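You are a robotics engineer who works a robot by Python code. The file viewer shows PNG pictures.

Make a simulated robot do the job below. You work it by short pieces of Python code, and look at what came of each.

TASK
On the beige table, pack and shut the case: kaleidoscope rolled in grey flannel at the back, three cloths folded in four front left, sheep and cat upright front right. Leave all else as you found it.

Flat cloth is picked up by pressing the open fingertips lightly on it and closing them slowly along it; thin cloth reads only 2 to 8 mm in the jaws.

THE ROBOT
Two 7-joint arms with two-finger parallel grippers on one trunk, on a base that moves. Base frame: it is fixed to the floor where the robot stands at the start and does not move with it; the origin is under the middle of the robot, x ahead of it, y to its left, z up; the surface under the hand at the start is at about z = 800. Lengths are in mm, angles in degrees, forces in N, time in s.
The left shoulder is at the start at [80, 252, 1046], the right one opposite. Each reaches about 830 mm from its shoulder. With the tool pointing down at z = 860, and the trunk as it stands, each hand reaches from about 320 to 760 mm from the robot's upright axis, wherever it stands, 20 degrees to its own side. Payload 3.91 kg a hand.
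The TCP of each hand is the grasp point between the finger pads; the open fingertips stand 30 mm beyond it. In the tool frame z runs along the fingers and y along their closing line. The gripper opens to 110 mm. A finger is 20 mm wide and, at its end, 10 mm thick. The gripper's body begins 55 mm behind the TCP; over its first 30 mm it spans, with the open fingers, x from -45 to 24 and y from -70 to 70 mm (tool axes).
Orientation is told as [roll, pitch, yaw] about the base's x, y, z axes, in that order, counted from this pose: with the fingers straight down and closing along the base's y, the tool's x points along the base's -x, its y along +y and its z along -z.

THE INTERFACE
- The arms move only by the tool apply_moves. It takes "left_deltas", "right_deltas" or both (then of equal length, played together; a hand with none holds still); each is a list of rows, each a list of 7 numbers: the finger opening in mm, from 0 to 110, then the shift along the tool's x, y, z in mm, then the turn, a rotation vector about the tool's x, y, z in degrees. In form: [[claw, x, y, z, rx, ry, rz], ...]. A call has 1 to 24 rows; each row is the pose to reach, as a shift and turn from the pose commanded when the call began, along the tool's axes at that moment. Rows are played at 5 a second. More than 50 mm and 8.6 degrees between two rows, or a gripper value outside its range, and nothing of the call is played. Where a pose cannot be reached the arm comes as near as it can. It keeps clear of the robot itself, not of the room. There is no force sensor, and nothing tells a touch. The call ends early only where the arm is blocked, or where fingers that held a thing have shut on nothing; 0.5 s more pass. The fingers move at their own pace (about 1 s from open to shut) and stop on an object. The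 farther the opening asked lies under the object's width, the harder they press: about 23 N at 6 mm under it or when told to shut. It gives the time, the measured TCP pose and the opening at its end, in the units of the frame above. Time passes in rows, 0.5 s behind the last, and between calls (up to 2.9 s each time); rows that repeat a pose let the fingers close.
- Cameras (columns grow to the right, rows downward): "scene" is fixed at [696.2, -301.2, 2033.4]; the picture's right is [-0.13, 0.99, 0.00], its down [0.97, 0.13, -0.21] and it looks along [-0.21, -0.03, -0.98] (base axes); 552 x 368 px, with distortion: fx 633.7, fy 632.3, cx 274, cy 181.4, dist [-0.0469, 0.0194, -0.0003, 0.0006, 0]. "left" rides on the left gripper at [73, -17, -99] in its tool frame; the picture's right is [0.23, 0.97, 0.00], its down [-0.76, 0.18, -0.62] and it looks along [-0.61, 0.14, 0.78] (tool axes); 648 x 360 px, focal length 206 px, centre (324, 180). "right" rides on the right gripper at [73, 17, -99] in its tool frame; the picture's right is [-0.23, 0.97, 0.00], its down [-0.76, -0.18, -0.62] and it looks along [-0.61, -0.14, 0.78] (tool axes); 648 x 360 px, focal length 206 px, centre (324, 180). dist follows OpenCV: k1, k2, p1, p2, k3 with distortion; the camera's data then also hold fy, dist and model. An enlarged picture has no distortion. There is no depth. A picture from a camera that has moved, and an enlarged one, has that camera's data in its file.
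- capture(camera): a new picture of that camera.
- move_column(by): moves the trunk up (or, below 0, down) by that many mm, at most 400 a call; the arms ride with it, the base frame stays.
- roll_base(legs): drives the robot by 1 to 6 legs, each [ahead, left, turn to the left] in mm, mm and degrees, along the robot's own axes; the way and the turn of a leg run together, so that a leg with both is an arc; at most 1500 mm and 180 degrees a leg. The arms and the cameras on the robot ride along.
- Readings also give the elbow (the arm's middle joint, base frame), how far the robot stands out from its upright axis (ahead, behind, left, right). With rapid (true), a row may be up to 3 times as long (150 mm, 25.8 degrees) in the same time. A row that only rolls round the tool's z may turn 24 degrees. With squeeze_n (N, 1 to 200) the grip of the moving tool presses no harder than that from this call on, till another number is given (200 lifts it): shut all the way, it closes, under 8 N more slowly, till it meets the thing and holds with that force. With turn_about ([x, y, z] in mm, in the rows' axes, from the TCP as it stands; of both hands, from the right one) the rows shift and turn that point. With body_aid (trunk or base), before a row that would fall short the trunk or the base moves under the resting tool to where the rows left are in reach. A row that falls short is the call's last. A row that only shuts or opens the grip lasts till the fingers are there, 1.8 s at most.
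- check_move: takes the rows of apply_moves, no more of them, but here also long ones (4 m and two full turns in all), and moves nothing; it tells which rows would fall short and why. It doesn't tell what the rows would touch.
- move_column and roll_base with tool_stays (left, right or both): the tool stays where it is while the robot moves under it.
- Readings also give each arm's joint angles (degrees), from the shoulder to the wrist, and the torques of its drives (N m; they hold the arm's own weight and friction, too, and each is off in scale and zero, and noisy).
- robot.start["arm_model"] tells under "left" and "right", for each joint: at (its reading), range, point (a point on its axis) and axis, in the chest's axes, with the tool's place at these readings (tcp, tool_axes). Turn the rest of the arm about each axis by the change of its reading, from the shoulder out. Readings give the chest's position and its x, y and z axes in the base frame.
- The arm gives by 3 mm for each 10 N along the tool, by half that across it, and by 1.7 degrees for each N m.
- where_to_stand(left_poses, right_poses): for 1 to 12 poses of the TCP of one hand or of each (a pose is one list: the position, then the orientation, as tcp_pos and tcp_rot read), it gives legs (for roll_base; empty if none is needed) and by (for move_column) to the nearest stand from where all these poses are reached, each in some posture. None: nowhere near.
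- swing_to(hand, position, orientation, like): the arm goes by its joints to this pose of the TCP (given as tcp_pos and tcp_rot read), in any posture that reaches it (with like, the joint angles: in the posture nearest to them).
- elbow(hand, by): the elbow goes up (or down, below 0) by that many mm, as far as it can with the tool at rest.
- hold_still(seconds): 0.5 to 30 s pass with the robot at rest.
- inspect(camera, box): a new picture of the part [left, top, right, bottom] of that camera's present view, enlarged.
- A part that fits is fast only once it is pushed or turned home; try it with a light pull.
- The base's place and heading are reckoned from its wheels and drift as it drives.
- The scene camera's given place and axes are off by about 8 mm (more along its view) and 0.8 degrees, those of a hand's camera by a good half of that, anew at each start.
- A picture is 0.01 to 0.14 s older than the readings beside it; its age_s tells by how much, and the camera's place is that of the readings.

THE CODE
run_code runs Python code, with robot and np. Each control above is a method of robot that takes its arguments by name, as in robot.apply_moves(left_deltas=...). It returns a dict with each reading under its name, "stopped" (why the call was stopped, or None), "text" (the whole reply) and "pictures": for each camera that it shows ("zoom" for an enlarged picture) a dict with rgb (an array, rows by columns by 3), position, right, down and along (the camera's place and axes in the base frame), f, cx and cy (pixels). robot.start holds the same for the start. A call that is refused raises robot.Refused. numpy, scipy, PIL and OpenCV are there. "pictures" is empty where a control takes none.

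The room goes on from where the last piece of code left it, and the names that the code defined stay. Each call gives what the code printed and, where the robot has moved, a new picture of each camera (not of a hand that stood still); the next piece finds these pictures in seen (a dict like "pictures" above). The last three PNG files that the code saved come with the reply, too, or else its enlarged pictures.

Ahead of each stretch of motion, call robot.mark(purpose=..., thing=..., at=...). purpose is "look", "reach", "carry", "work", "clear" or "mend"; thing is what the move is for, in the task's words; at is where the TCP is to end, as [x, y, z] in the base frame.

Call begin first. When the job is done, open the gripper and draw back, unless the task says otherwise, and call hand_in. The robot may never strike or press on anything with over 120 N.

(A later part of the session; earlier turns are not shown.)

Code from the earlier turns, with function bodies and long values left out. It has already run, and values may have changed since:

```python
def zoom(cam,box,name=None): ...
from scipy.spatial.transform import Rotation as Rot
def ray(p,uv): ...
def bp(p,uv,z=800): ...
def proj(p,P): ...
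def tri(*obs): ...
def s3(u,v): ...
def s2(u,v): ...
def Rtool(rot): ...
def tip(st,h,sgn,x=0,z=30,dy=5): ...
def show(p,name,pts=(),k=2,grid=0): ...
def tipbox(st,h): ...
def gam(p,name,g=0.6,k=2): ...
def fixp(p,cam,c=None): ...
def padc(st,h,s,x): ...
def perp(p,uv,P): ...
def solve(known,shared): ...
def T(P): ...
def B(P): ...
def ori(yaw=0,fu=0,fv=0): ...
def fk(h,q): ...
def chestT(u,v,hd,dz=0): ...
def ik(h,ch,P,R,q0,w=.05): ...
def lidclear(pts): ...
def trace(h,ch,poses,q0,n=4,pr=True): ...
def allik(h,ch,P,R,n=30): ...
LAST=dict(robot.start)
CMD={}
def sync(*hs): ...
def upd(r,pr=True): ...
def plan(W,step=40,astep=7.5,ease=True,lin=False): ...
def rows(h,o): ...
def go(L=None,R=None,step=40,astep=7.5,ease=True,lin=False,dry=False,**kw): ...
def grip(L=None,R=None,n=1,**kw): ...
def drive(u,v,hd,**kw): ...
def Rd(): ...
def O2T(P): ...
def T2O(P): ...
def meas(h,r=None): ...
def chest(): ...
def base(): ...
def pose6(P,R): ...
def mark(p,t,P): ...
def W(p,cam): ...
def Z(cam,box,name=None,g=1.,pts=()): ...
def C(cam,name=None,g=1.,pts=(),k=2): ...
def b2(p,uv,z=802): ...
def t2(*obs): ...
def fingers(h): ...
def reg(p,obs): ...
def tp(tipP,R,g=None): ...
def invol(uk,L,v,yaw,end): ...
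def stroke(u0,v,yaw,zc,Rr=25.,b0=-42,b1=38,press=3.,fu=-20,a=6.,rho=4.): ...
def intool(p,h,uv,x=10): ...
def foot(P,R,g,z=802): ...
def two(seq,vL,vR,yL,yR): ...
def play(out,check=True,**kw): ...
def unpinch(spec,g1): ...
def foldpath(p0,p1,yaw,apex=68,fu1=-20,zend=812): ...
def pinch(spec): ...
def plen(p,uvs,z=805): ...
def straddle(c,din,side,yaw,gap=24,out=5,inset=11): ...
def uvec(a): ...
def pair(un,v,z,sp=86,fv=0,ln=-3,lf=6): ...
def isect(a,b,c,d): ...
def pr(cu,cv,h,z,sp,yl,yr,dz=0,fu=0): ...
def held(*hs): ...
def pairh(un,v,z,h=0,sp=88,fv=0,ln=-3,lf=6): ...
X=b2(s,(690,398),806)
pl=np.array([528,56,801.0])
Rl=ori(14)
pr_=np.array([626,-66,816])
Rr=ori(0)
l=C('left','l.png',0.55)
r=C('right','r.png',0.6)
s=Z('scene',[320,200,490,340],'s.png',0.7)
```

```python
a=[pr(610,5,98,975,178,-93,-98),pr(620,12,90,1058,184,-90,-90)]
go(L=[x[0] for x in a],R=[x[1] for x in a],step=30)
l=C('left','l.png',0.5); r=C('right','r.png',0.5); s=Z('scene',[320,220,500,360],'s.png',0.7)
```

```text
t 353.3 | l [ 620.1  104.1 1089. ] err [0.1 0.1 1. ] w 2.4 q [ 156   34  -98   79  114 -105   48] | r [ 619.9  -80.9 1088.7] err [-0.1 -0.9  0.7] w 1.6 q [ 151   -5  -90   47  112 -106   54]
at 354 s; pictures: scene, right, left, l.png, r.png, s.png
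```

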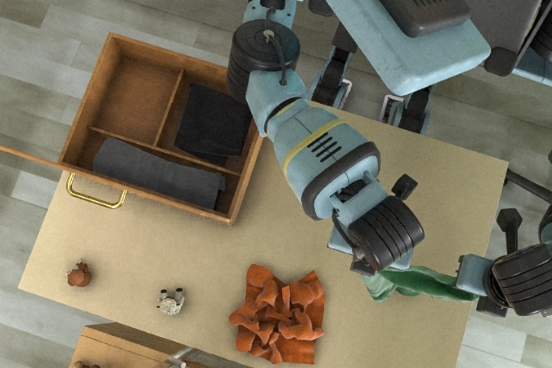

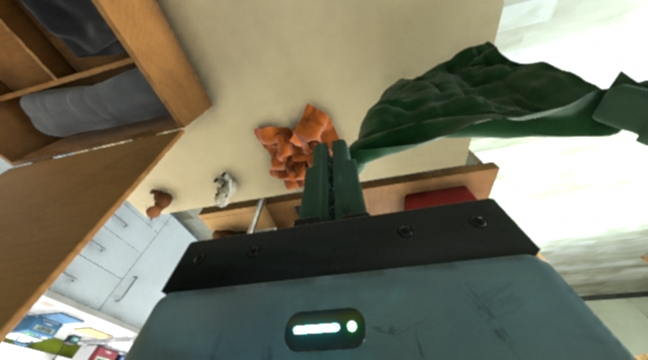

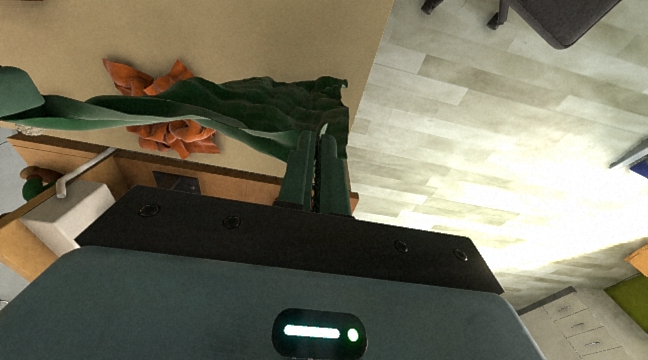

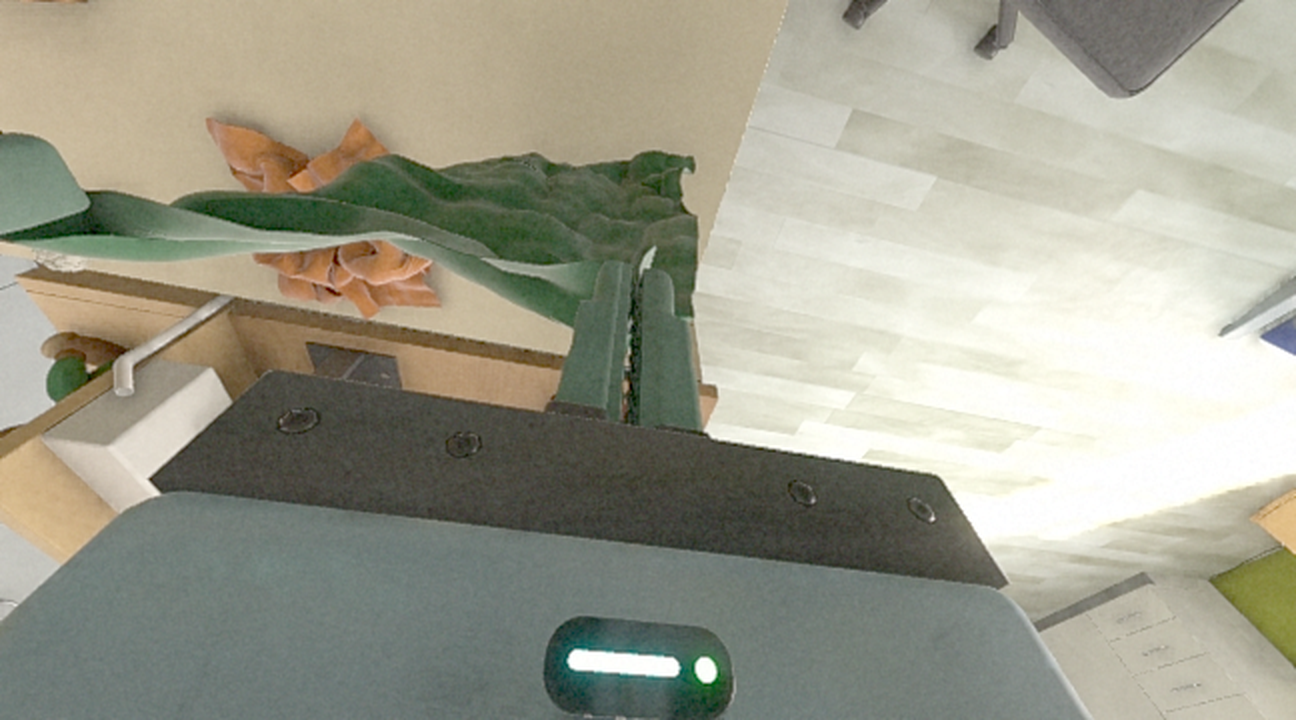

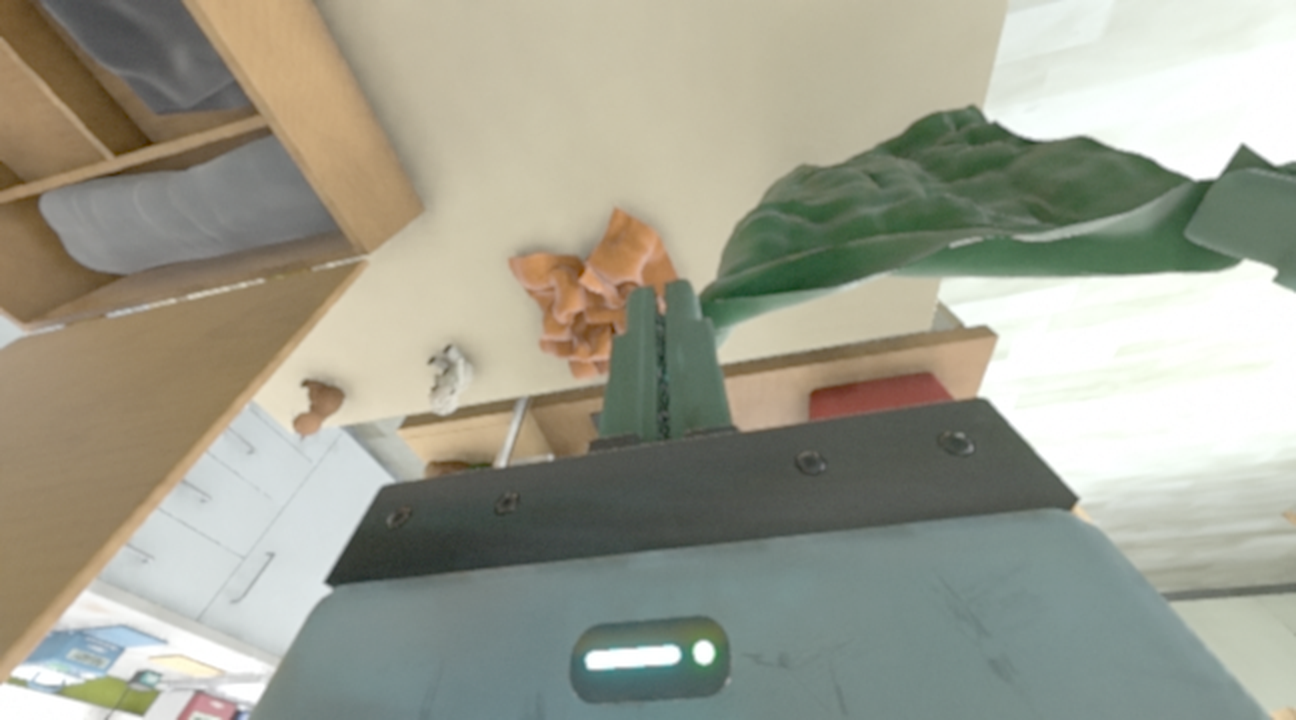

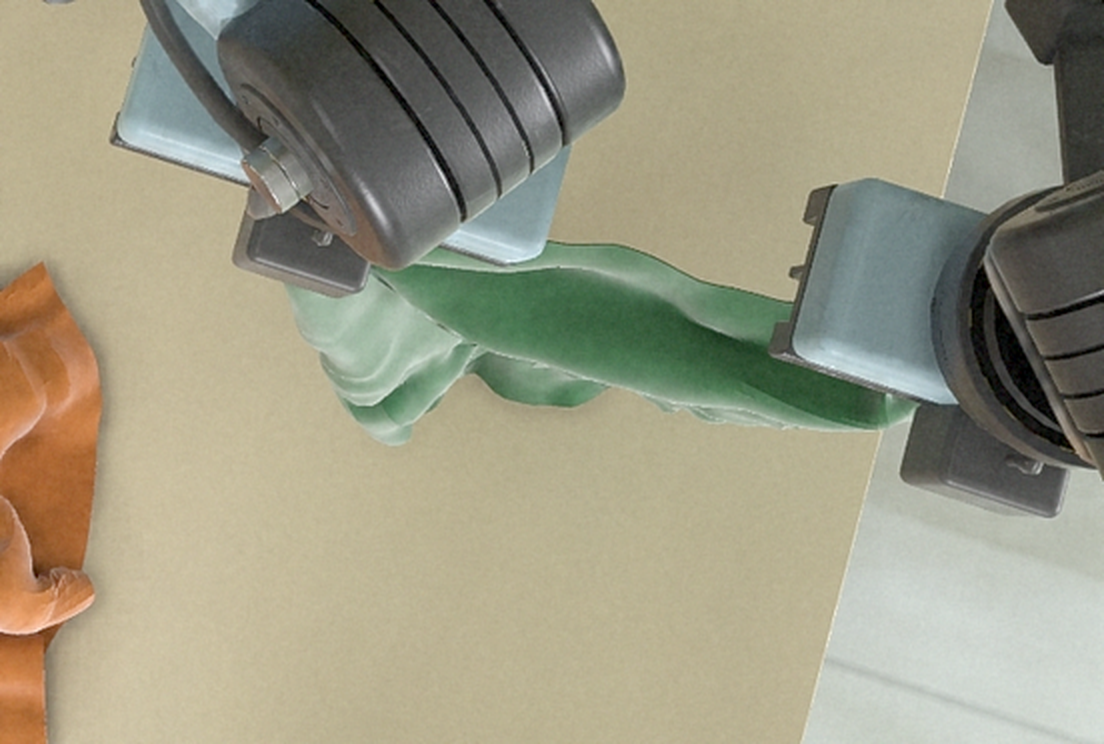

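```python
c=t2((l,(693,157)),(r,(975,106))); print(c)
assert c[0][2]<860
a=[pr(632,14,90,1042,194,-90,-90),pr(622,14,90,1015,196,-90,-90),pr(585,14,90,985,196,-90,-90,0,-2),pr(490,14,90,900,196,-90,-90,0,-5),pr(405,14,90,826,196,-90,-90,0,-3),pr(385,14,90,814,196,-90,-90,0,0)]
go(L=[x[0] for x in a],R=[x[1] for x in a],step=[15,18,22,25,25,15])
s=Z('scene',[290,120,500,330],'s.png',0.7); l=C('left','l.png',0.55); r=C('right','r.png',0.6)
```

```text
(array([619. , 137.9, 864.8]), [7.0, 7.0])
Traceback (most recent call last):
  File "code161", line 2, in <module>
    assert c[0][2]<860
           ^^^^^^^^^^^
AssertionError
at 354 s; pictures: none, as the robot has not moved
```

```python
lz=Z('left',[170,55,370,165],'l.png',0.45); rz=Z('right',[340,35,560,175],'r.png',0.45)
```

```text
at 355 s; pictures: l.png, r.png
```

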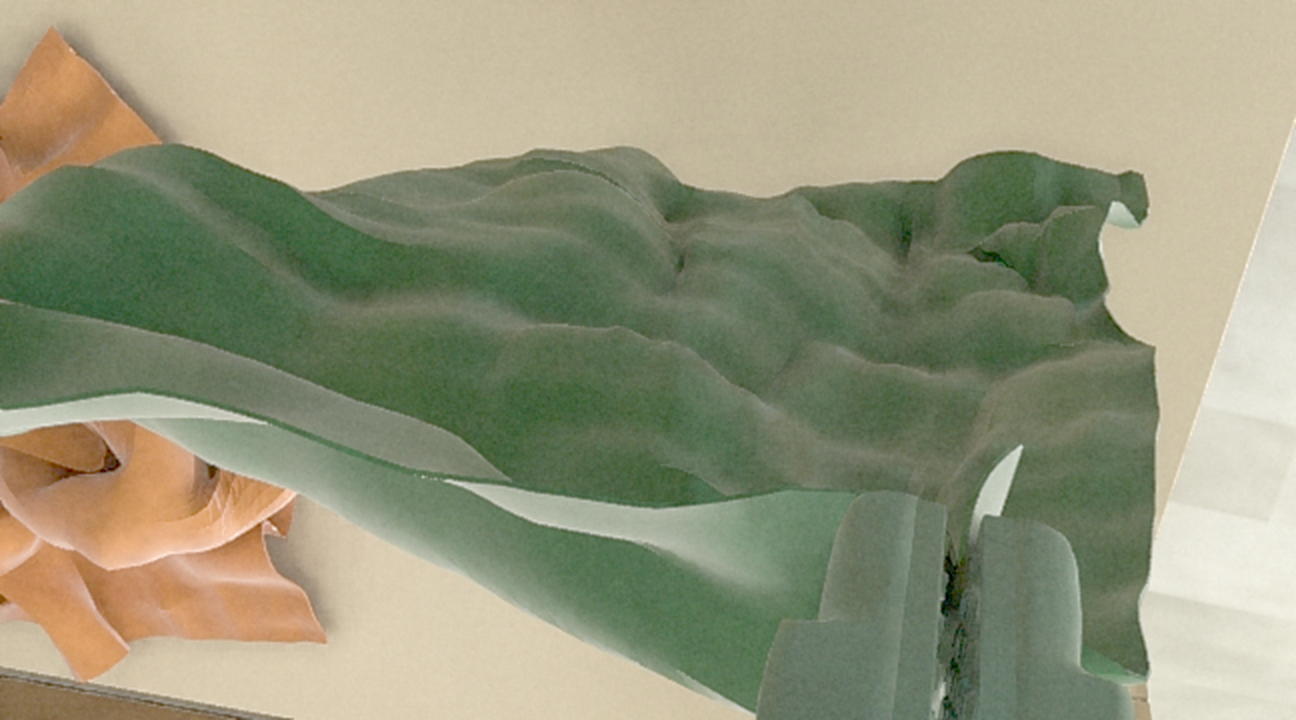

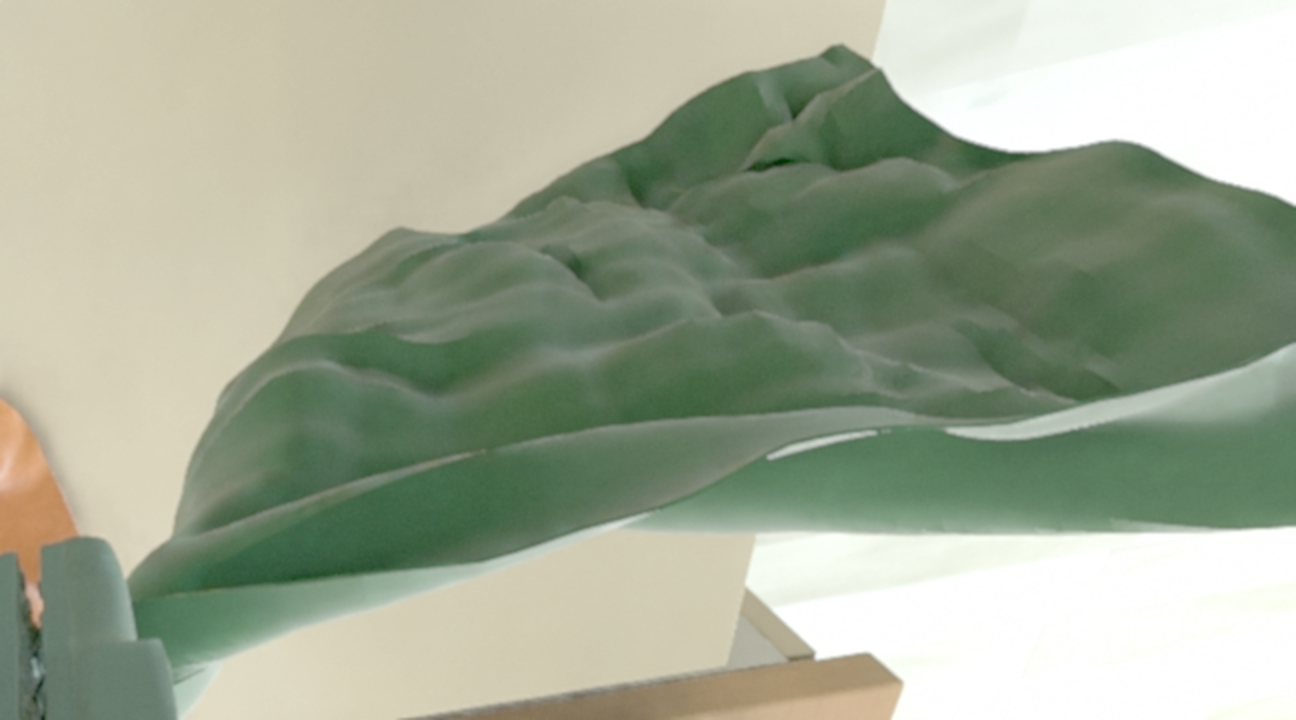

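```python
print(t2((lz,(1140,175)),(rz,(838,45))))
a=[pr(632,14,90,1042,194,-90,-90),pr(622,14,90,1012,196,-90,-90),pr(585,14,90,982,196,-90,-90,0,-2),pr(490,14,90,898,196,-90,-90,0,-5),pr(405,14,90,826,196,-90,-90,0,-3),pr(388,14,90,814,196,-90,-90,0,0)]
go(L=[x[0] for x in a],R=[x[1] for x in a],step=[15,18,22,25,25,15])
s=Z('scene',[290,120,500,330],'s.png',0.7); l=C('left','l.png',0.55); r=C('right','r.png',0.6)
```

```text
(array([617.4, 140.4, 855.8]), [0.4, 0.4])
left hand would fall short: row 16, 17, 18 (row 16: joint 4 at its end (1 is at the shoulder); short by 6.0 mm and 0.0 degrees; the last pose is in reach with the trunk moved by 50.0 mm; with body_aid the robot looks for a place from which the rows are in reach)
Traceback (most recent call last):
  File "code163", line 3, in <module>
    go(L=[x[0] for x in a],R=[x[1] for x in a],step=[15,18,22,25,25,15])
    ~~^^^^^^^^^^^^^^^^^^^^^^^^^^^^^^^^^^^^^^^^^^^^^^^^^^^^^^^^^^^^^^^^^^
  File "code16", line 70, in go
    return play(out,**kw)
  File "code62", line 9, in play
    if 'every row is in reach' not in t: print(t); raise RuntimeError('not in reach')
                                                   ^^^^^^^^^^^^^^^^^^^^^^^^^^^^^^^^^^
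RuntimeError: not in reach
at 355 s; pictures: scene
```

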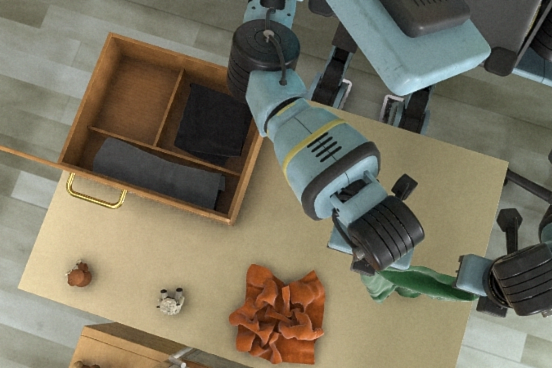

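```python
a=[pr(646,12,90,1036,194,-90,-90,0,-3),pr(638,12,90,1003,196,-90,-90,0,-2),pr(602,12,90,974,196,-90,-90,0,-2),pr(510,12,90,894,196,-90,-90,0,-2),pr(430,12,90,826,196,-90,-90,0,0),pr(412,12,90,814,196,-90,-90,0,0)]
go(L=[x[0] for x in a],R=[x[1] for x in a],step=[15,18,22,25,25,15])
s=Z('scene',[290,120,500,330],'s.png',0.7); l=C('left','l.png',0.55); r=C('right','r.png',0.6)
```

```text
t 359.3 | l [411.8 110.1 844.1] err [-0.2  0.1  0.1] w 2.4 q [ 144   56 -111  142   94  -79   85] | r [412.3 -86.2 844.4] err [ 0.3 -0.2  0.4] w 1.6 q [ 139    9 -102  117   99  -75  104]
at 359 s; pictures: scene, right, left, s.png, l.png, r.png
```

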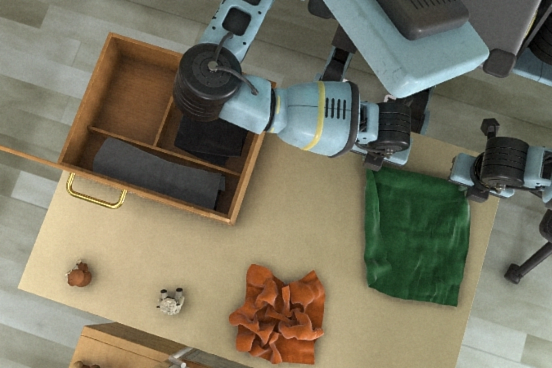

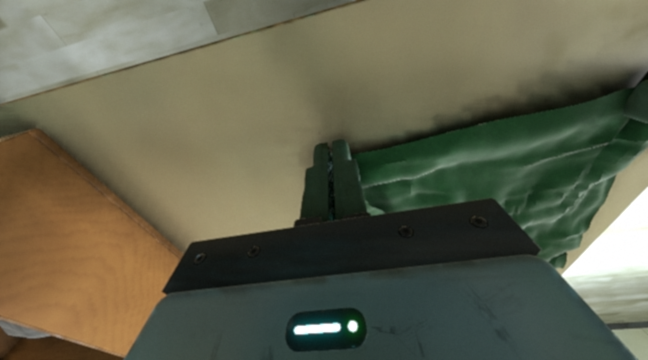

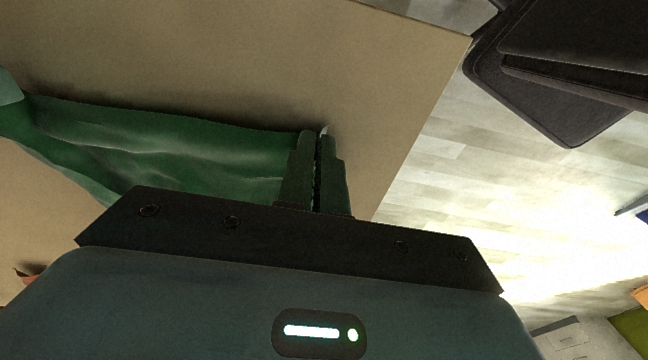

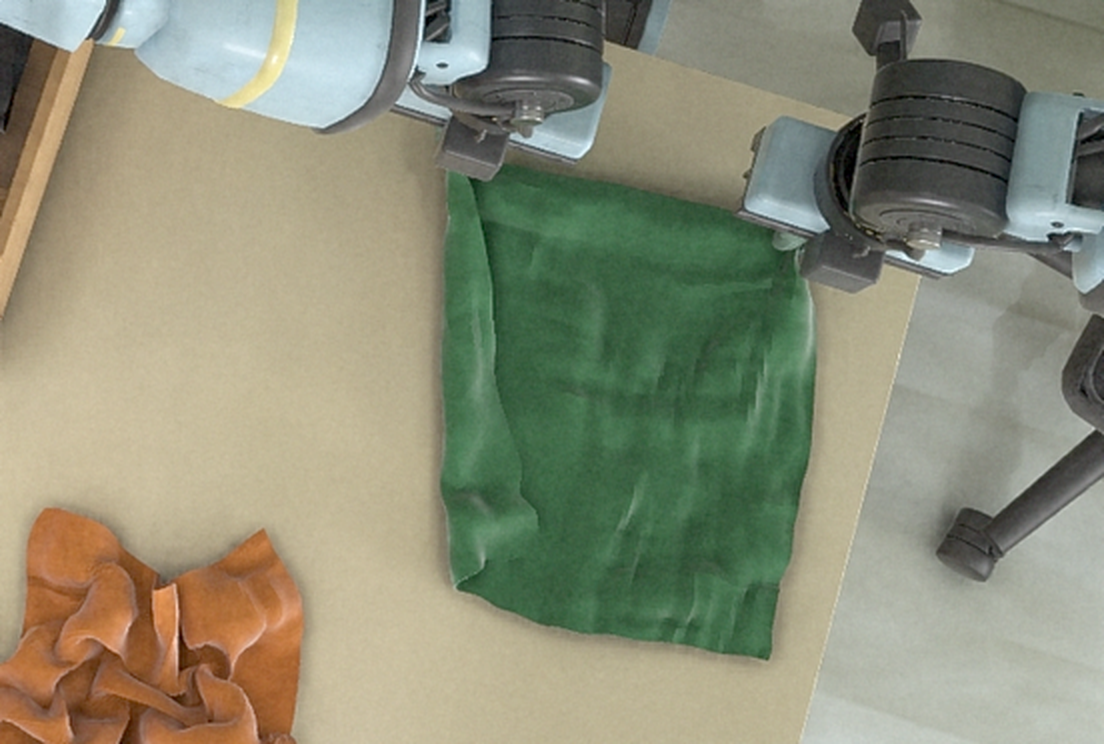

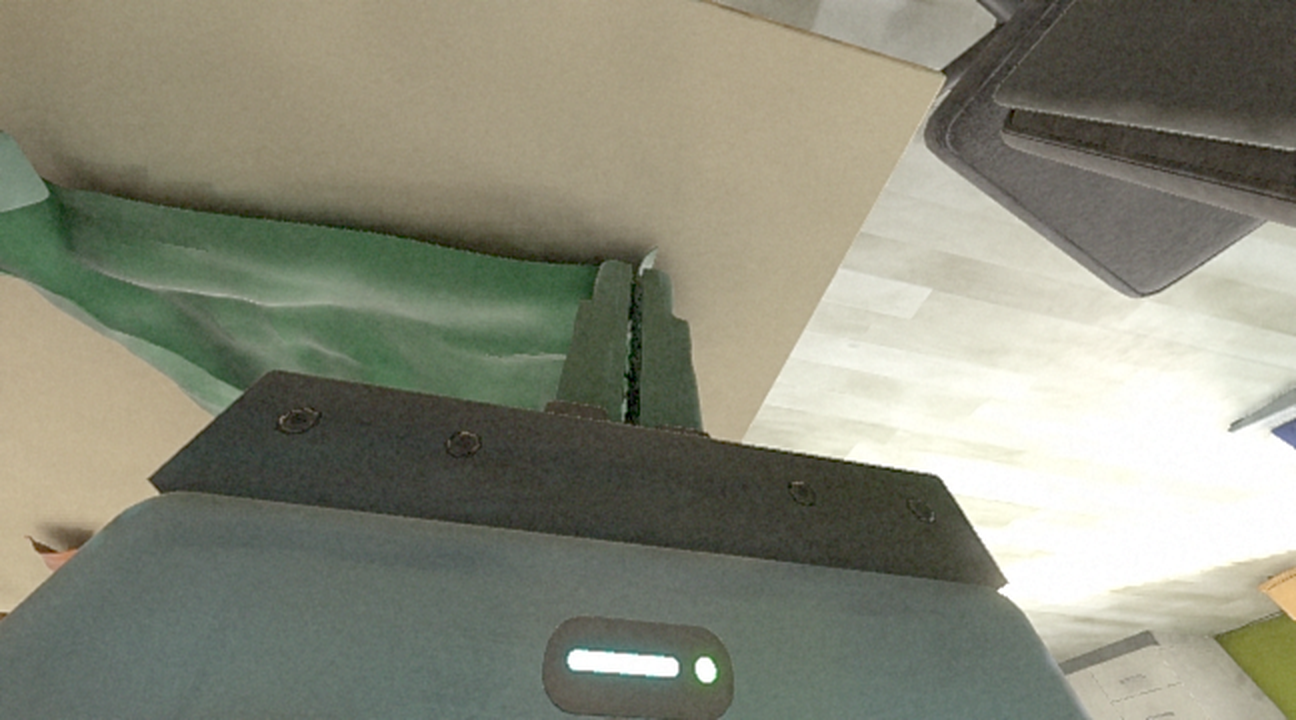

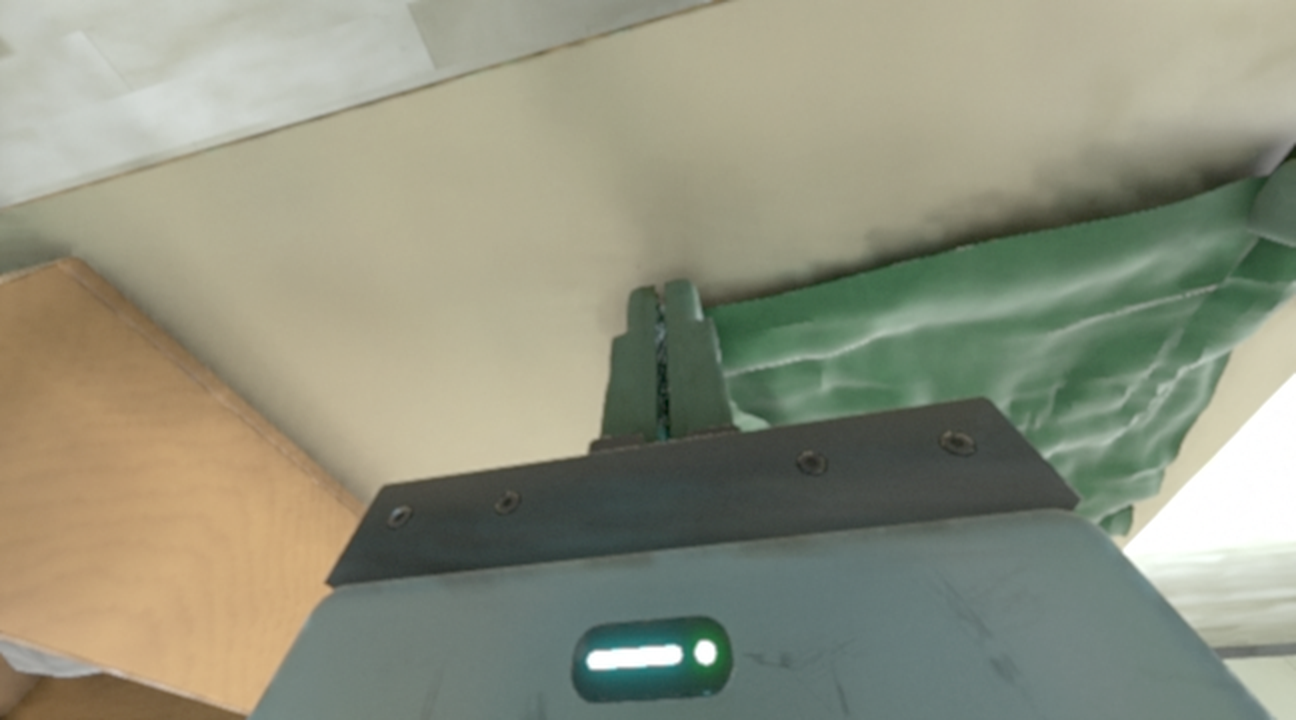

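```python
go(L=[tp([411,110,801.5],ori(0))],R=[tp([411,-88,808],ori(0))],step=7)
mark('clear','green cloth',[520,110,900])
PL,RL=CMD['left']; PR,RR=CMD['right']
play({'left':[(PL+[0,d,0],RL,g) for d,g in [(5,13),(10,24),(15,34),(15,34)]],'right':[(PR+[0,d,0],RR,g) for d,g in [(-3,13),(-7,22),(-11,30),(-11,30)]]})
go(L=[tp([414,125,830],ori(0),34),tp([520,110,875],ori(0),48)],R=[tp([411,-100,832],ori(0),30),tp([408,-70,860],ori(3),48)],step=[18,30])
s=Z('scene',[320,130,500,330],'s.png',0.7); l=C('left','l.png',0.55); r=C('right','r.png',0.6)
```

```text
t 360.2 | l [411.3 110.  832.5] err [ 0.3 -0.   1. ] w 2.4 q [ 142   56 -112  142   91  -78   86] | r [411.2 -88.3 838.2] err [ 0.2 -0.3  0.2] w 1.6 q [ 138    9 -102  118   98  -74  104]
t 361.3 | l [411.1 125.  832.3] err [0.1 0.  0.8] w 34.0 q [ 142   60 -112  142   91  -79   83] | r [411.4 -98.8 838.1] err [0.4 0.2 0.1] w 30.0 q [ 138   11 -103  119   98  -74  104]
t 363.1 | l [520.  110.3 905.3] err [0.  0.3 0.3] w 48.1 q [ 146   50 -105  118  104  -86   68] | r [407.9 -70.1 890.9] err [-0.1 -0.1  0.9] w 47.8 q [142   7 -96 115 105 -79 100]
at 363 s; pictures: scene, right, left, s.png, l.png, r.png
```

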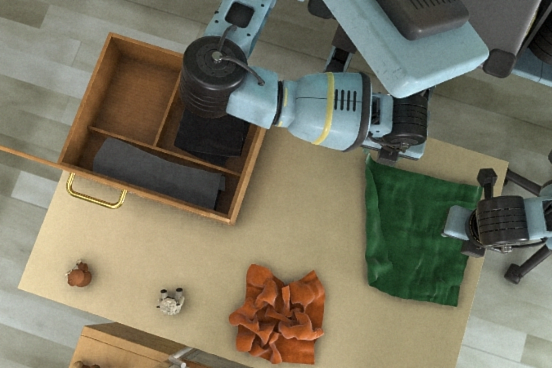

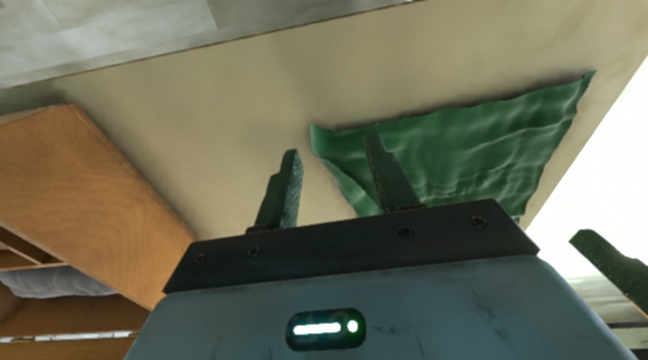

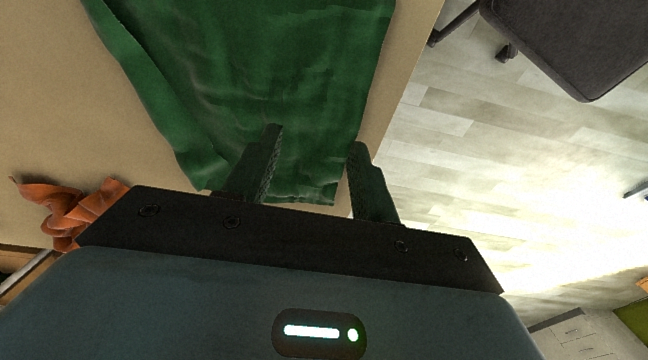

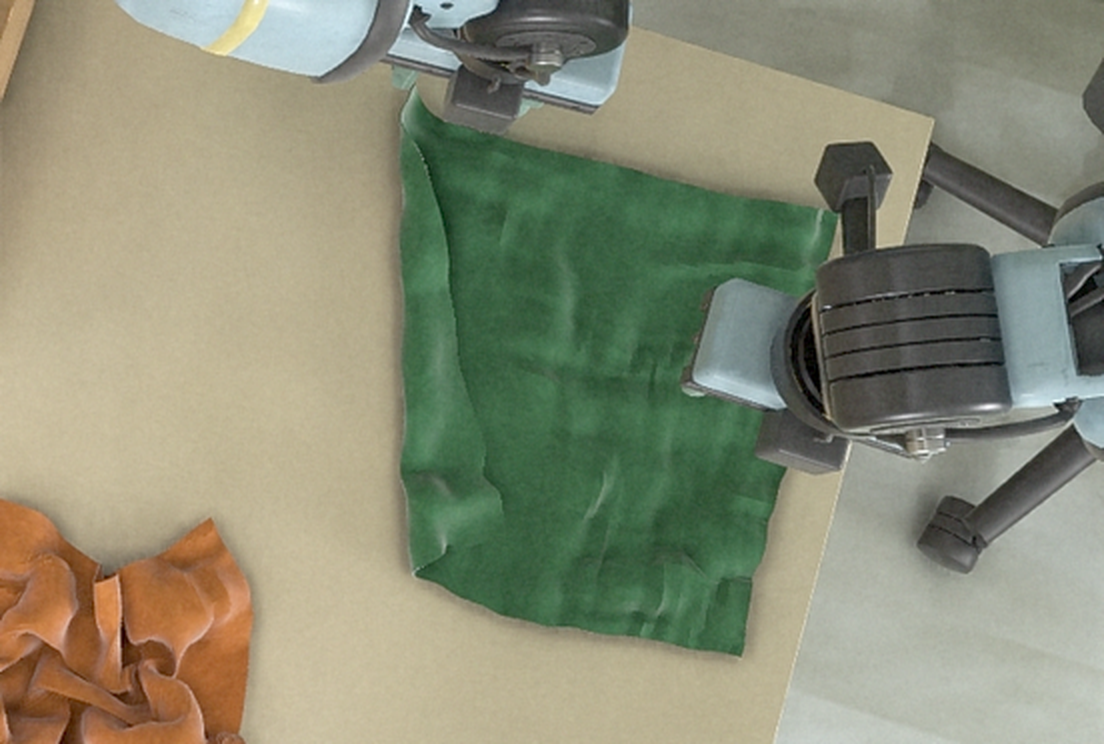

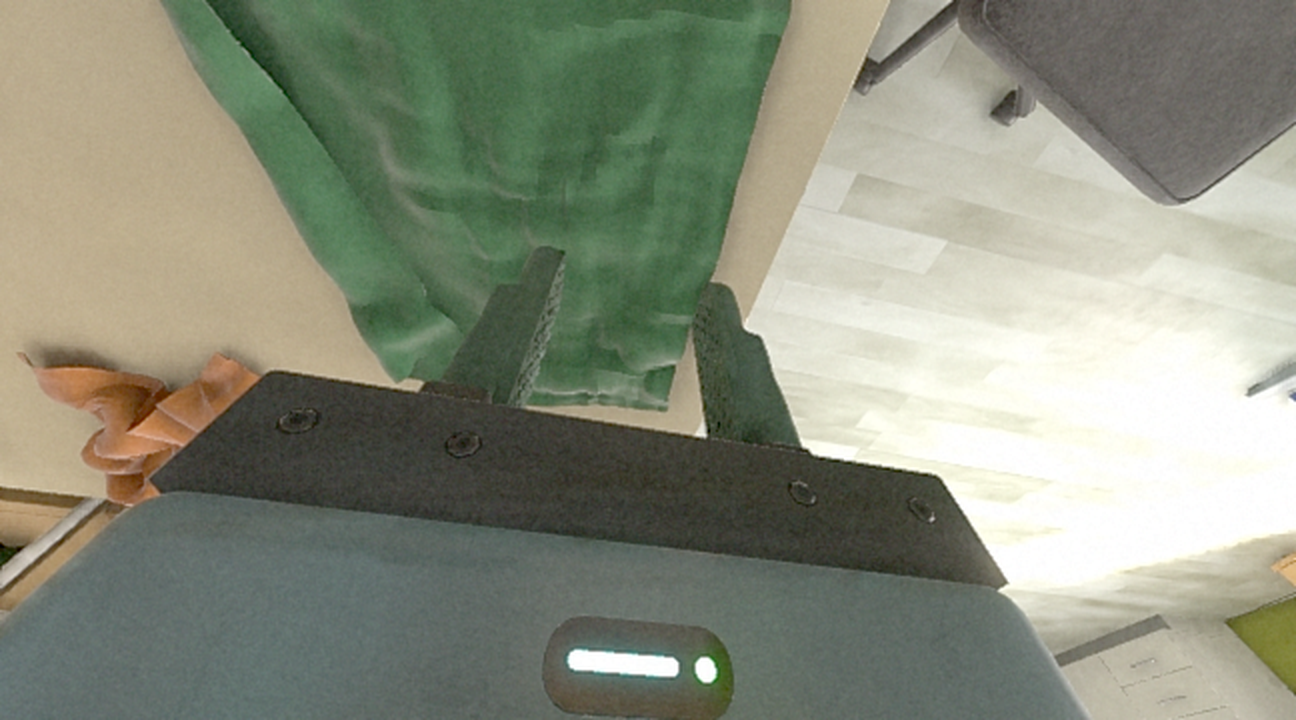

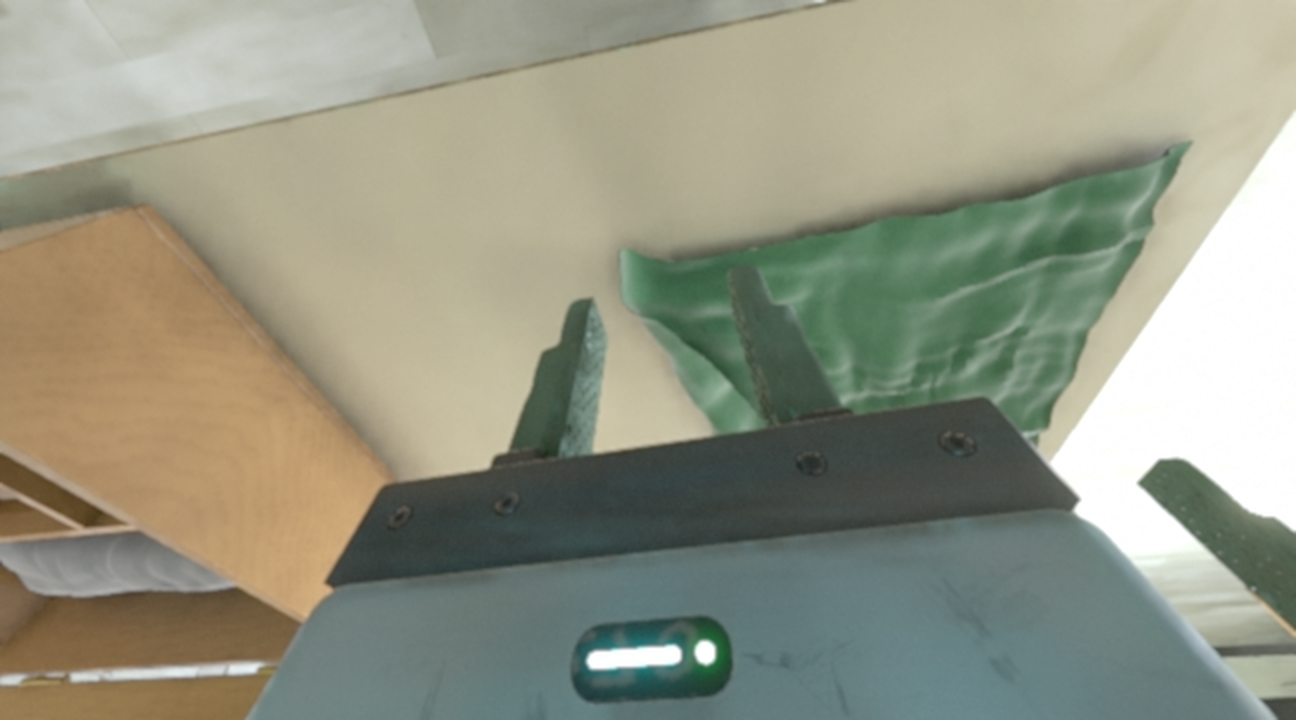

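```python
for n,uv in dict(NL=(838,213),NR=(413,88),N1=(520,143),N2=(620,168),N3=(720,195),FL=(742,656),F1=(640,638),F2=(560,626),F3=(490,610),FRfold=(414,575),flapc=(500,497),Lm=(786,467),Rfold=(403,330),flapm=(458,340)).items(): print(n,b2(s,uv,803).round(0))
for n,uv in dict(NL=(1192,142),NR=(622,250),N2=(880,220)).items(): print('r',n,b2(r,uv,803).round(0))
sz=Z('scene',[360,270,465,315],'s.png',0.7)
```

```text
NL [397. 147. 803.]
NR [401. -89. 803.]
N1 [413. -25. 803.]
N2 [409.  30. 803.]
N3 [407.  85. 803.]
FL [638. 159. 803.]
F1 [646. 106. 803.]
F2 [653.  65. 803.]
F3 [656.  28. 803.]
FRfold [651. -14. 803.]
flapc [598.  17. 803.]
Lm [537. 155. 803.]
Rfold [530. -56. 803.]
flapm [526. -27. 803.]
r NL [402. 152. 803.]
r NR [407. -89. 803.]
r N2 [413.  31. 803.]
at 363 s; pictures: s.png
```

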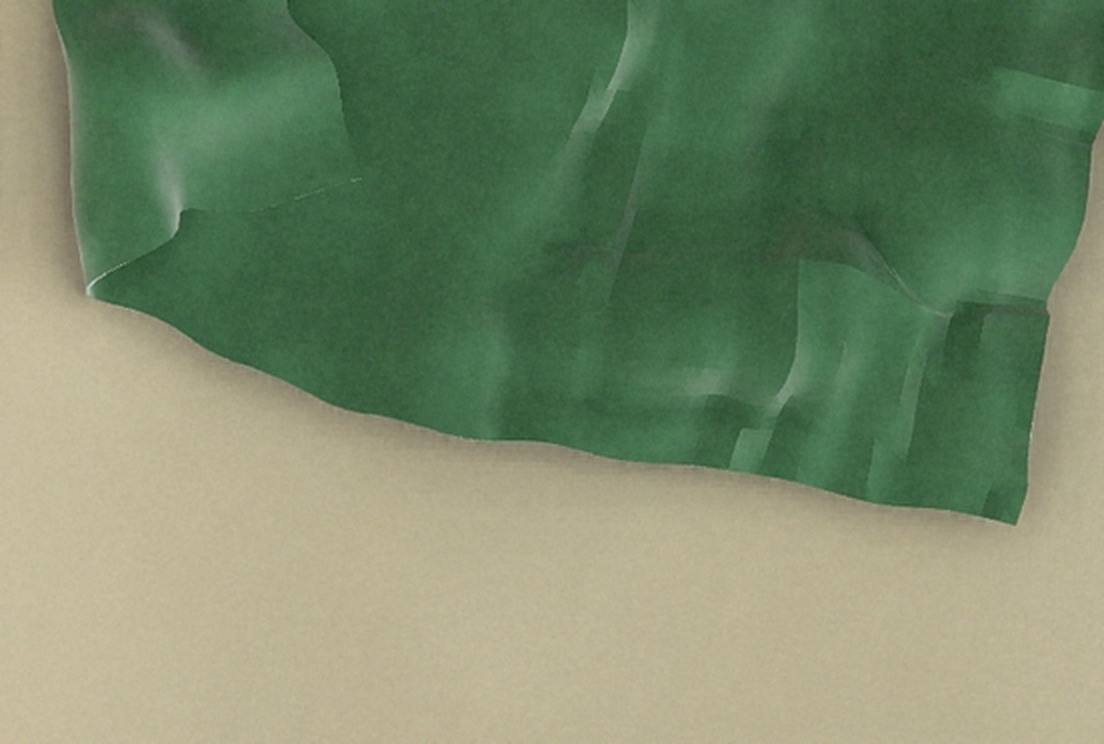

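```python
for uv in [(362,180),(270,208),(180,212),(178,230),(88,293),(330,400),(500,440)]: print(uv,b2(sz,uv,805).round(0))
pL=np.array([643,37,800.6]); pR=np.array([423,20,800.8]); RL_=ori(4); RR_=ori(4)
def pu(un,v,z,h=0,sp=221,fv=0):
    Rz=Rot.from_euler('z',h,degrees=True).as_matrix(); p=np.array([un,v,z])
    return tp(p+Rz@[sp,0,0],Rz@ori(0,0,fv)),tp(p,Rz@ori(0,0,fv))
a=[(tp(pL+[0,0,25],RL_,44),tp(pR+[0,0,25],RR_,44)),(tp(pL,RL_),tp(pR,RR_)),pu(423,10,870,3),pu(415,-60,940),pu(408,-130,935),pu(408,-120,900),pu(408,-5,813,fv=14)]
o=go(L=[x[0] for x in a],R=[x[1] for x in a],dry=True)
ch=chest(); q=trace('right',ch,[x[1][:2] for x in a],LAST['right_joint angles']); q=trace('left',ch,[x[0][:2] for x in a],LAST['left_joint angles'])
```

```text
(362, 180) [616.  27. 805.]
(270, 208) [626.  13. 805.]
(180, 212) [632.  -3. 805.]
(178, 230) [636.  -2. 805.]
(88, 293) [652. -15. 805.]
(330, 400) [656.  33. 805.]
(500, 440) [654.  64. 805.]
20 rows; every row is in reach
right [423.  20. 856.] err 0.0 [138.  -9. -99.  96. 102. -78.  96.] elb [ 449. -282. 1102.] lid 204
right [423.  20. 831.] err 0.0 [ 136.   -9. -101.   96.  100.  -76.   97.] elb [ 451. -280. 1089.] lid 201
right [423.  10. 900.] err 0.0 [141.  -6. -94.  97. 106. -82.  97.] elb [ 445. -296. 1126.] lid 209
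right [415. -60. 970.] err 0.0 [148.   6. -88. 108. 114. -87.  99.] elb [ 435. -368. 1164.] lid 216
right [ 408. -130.  965.] err 0.0 [147.  19. -88. 119. 113. -87.  98.] elb [ 425. -438. 1158.] lid 222
right [ 408. -120.  930.] err 0.0 [144.  16. -92. 120. 109. -84. 100.] elb [ 435. -427. 1143.] lid 212
right [408.   2. 842.] err 0.0 [ 138.  -15. -102.   93.  106.  -88.  101.] elb [ 440. -249. 1102.] lid 217
left [643.  37. 856.] err 0.0 [ 136.   29. -106.   86.  102.  -81.   61.] elb [ 454.  277. 1088.] lid 332
left [643.  37. 831.] err 0.0 [ 134.   29. -107.   86.  100.  -79.   62.] elb [ 456.  276. 1076.] lid 332
left [644.  22. 900.] err 0.0 [ 140.   26. -104.   84.  105.  -85.   61.] elb [ 454.  265. 1108.] lid 317
left [636. -60. 970.] err 0.0 [145.  14. -99.  74. 110. -92.  61.] elb [ 462.  194. 1141.] lid 236
left [ 629. -130.  965.] err 0.0 [143.   3. -99.  65. 111. -91.  63.] elb [ 465.  131. 1137.] lid 167
left [ 629. -120.  930.] err 0.0 [ 141.    5. -101.   70.  109.  -88.   64.] elb [ 470.  145. 1122.] lid 176
left [629.   2. 842.] err 0.0 [ 132.   32. -101.   91.  104.  -71.   58.] elb [ 449.  296. 1063.] lid 330
at 363 s; pictures: scene
```

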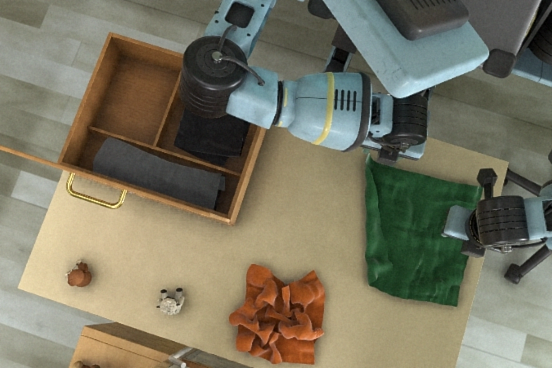

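```python
pL=pL+[1,0,0]
mark('reach','green cloth',pL+[0,0,30])
go(L=[tp([625,48,850],RL_,46),tp(pL+[0,0,10],RL_,46),tp(pL,RL_)],R=[tp([420,0,845],RR_,46),tp(pR+[0,0,10],RR_,46),tp(pR,RR_)],step=[35,25,6])
mark('work','green cloth',[630,-120,970])
pinch({'left':[0,0,0],'right':[0,0,0]})
if held('left','right'):
    a=[pu(423,20,825,4.3,220),pu(422,15,885,3,221),pu(416,-30,940,1,222),pu(405,-125,945,0,222)]
    go(L=[x[0] for x in a],R=[x[1] for x in a],step=[14,24,28,28])
l=C('left','l.png',0.5); r=Z('right',[255,60,405,190],'r.png',0.45); s=Z('scene',[280,140,430,300],'s.png',0.7)
```

```text
t 365.3 | l [644.3  36.4 834.3] err [ 0.3 -0.6  3.7] w 44.8 q [ 135   28 -108   86  101  -78   61] | r [423.2  19.9 834.6] err [ 0.2 -0.1  3.8] w 44.8 q [ 136   -9 -101   96  101  -76   96]
t 373.7 | l [644.1  36.4 834.2] err [ 0.1 -0.6  3.6] w 2.4 q [ 135   28 -108   86  100  -78   62] | r [423.1  20.1 834.6] err [0.1 0.1 3.8] w 3.0 q [ 136   -9 -101   96  100  -76   97]
t 376.6 | l [ 626.7 -124.6  975.8] err [-0.3  0.4  0.8] w 2.4 q [145   4 -99  66 112 -92  63] | r [ 404.7 -125.   975.6] err [-0.3 -0.   0.6] w 2.2 q [148  18 -87 118 115 -88  98]
at 377 s; pictures: scene, right, left, l.png, r.png, s.png
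```

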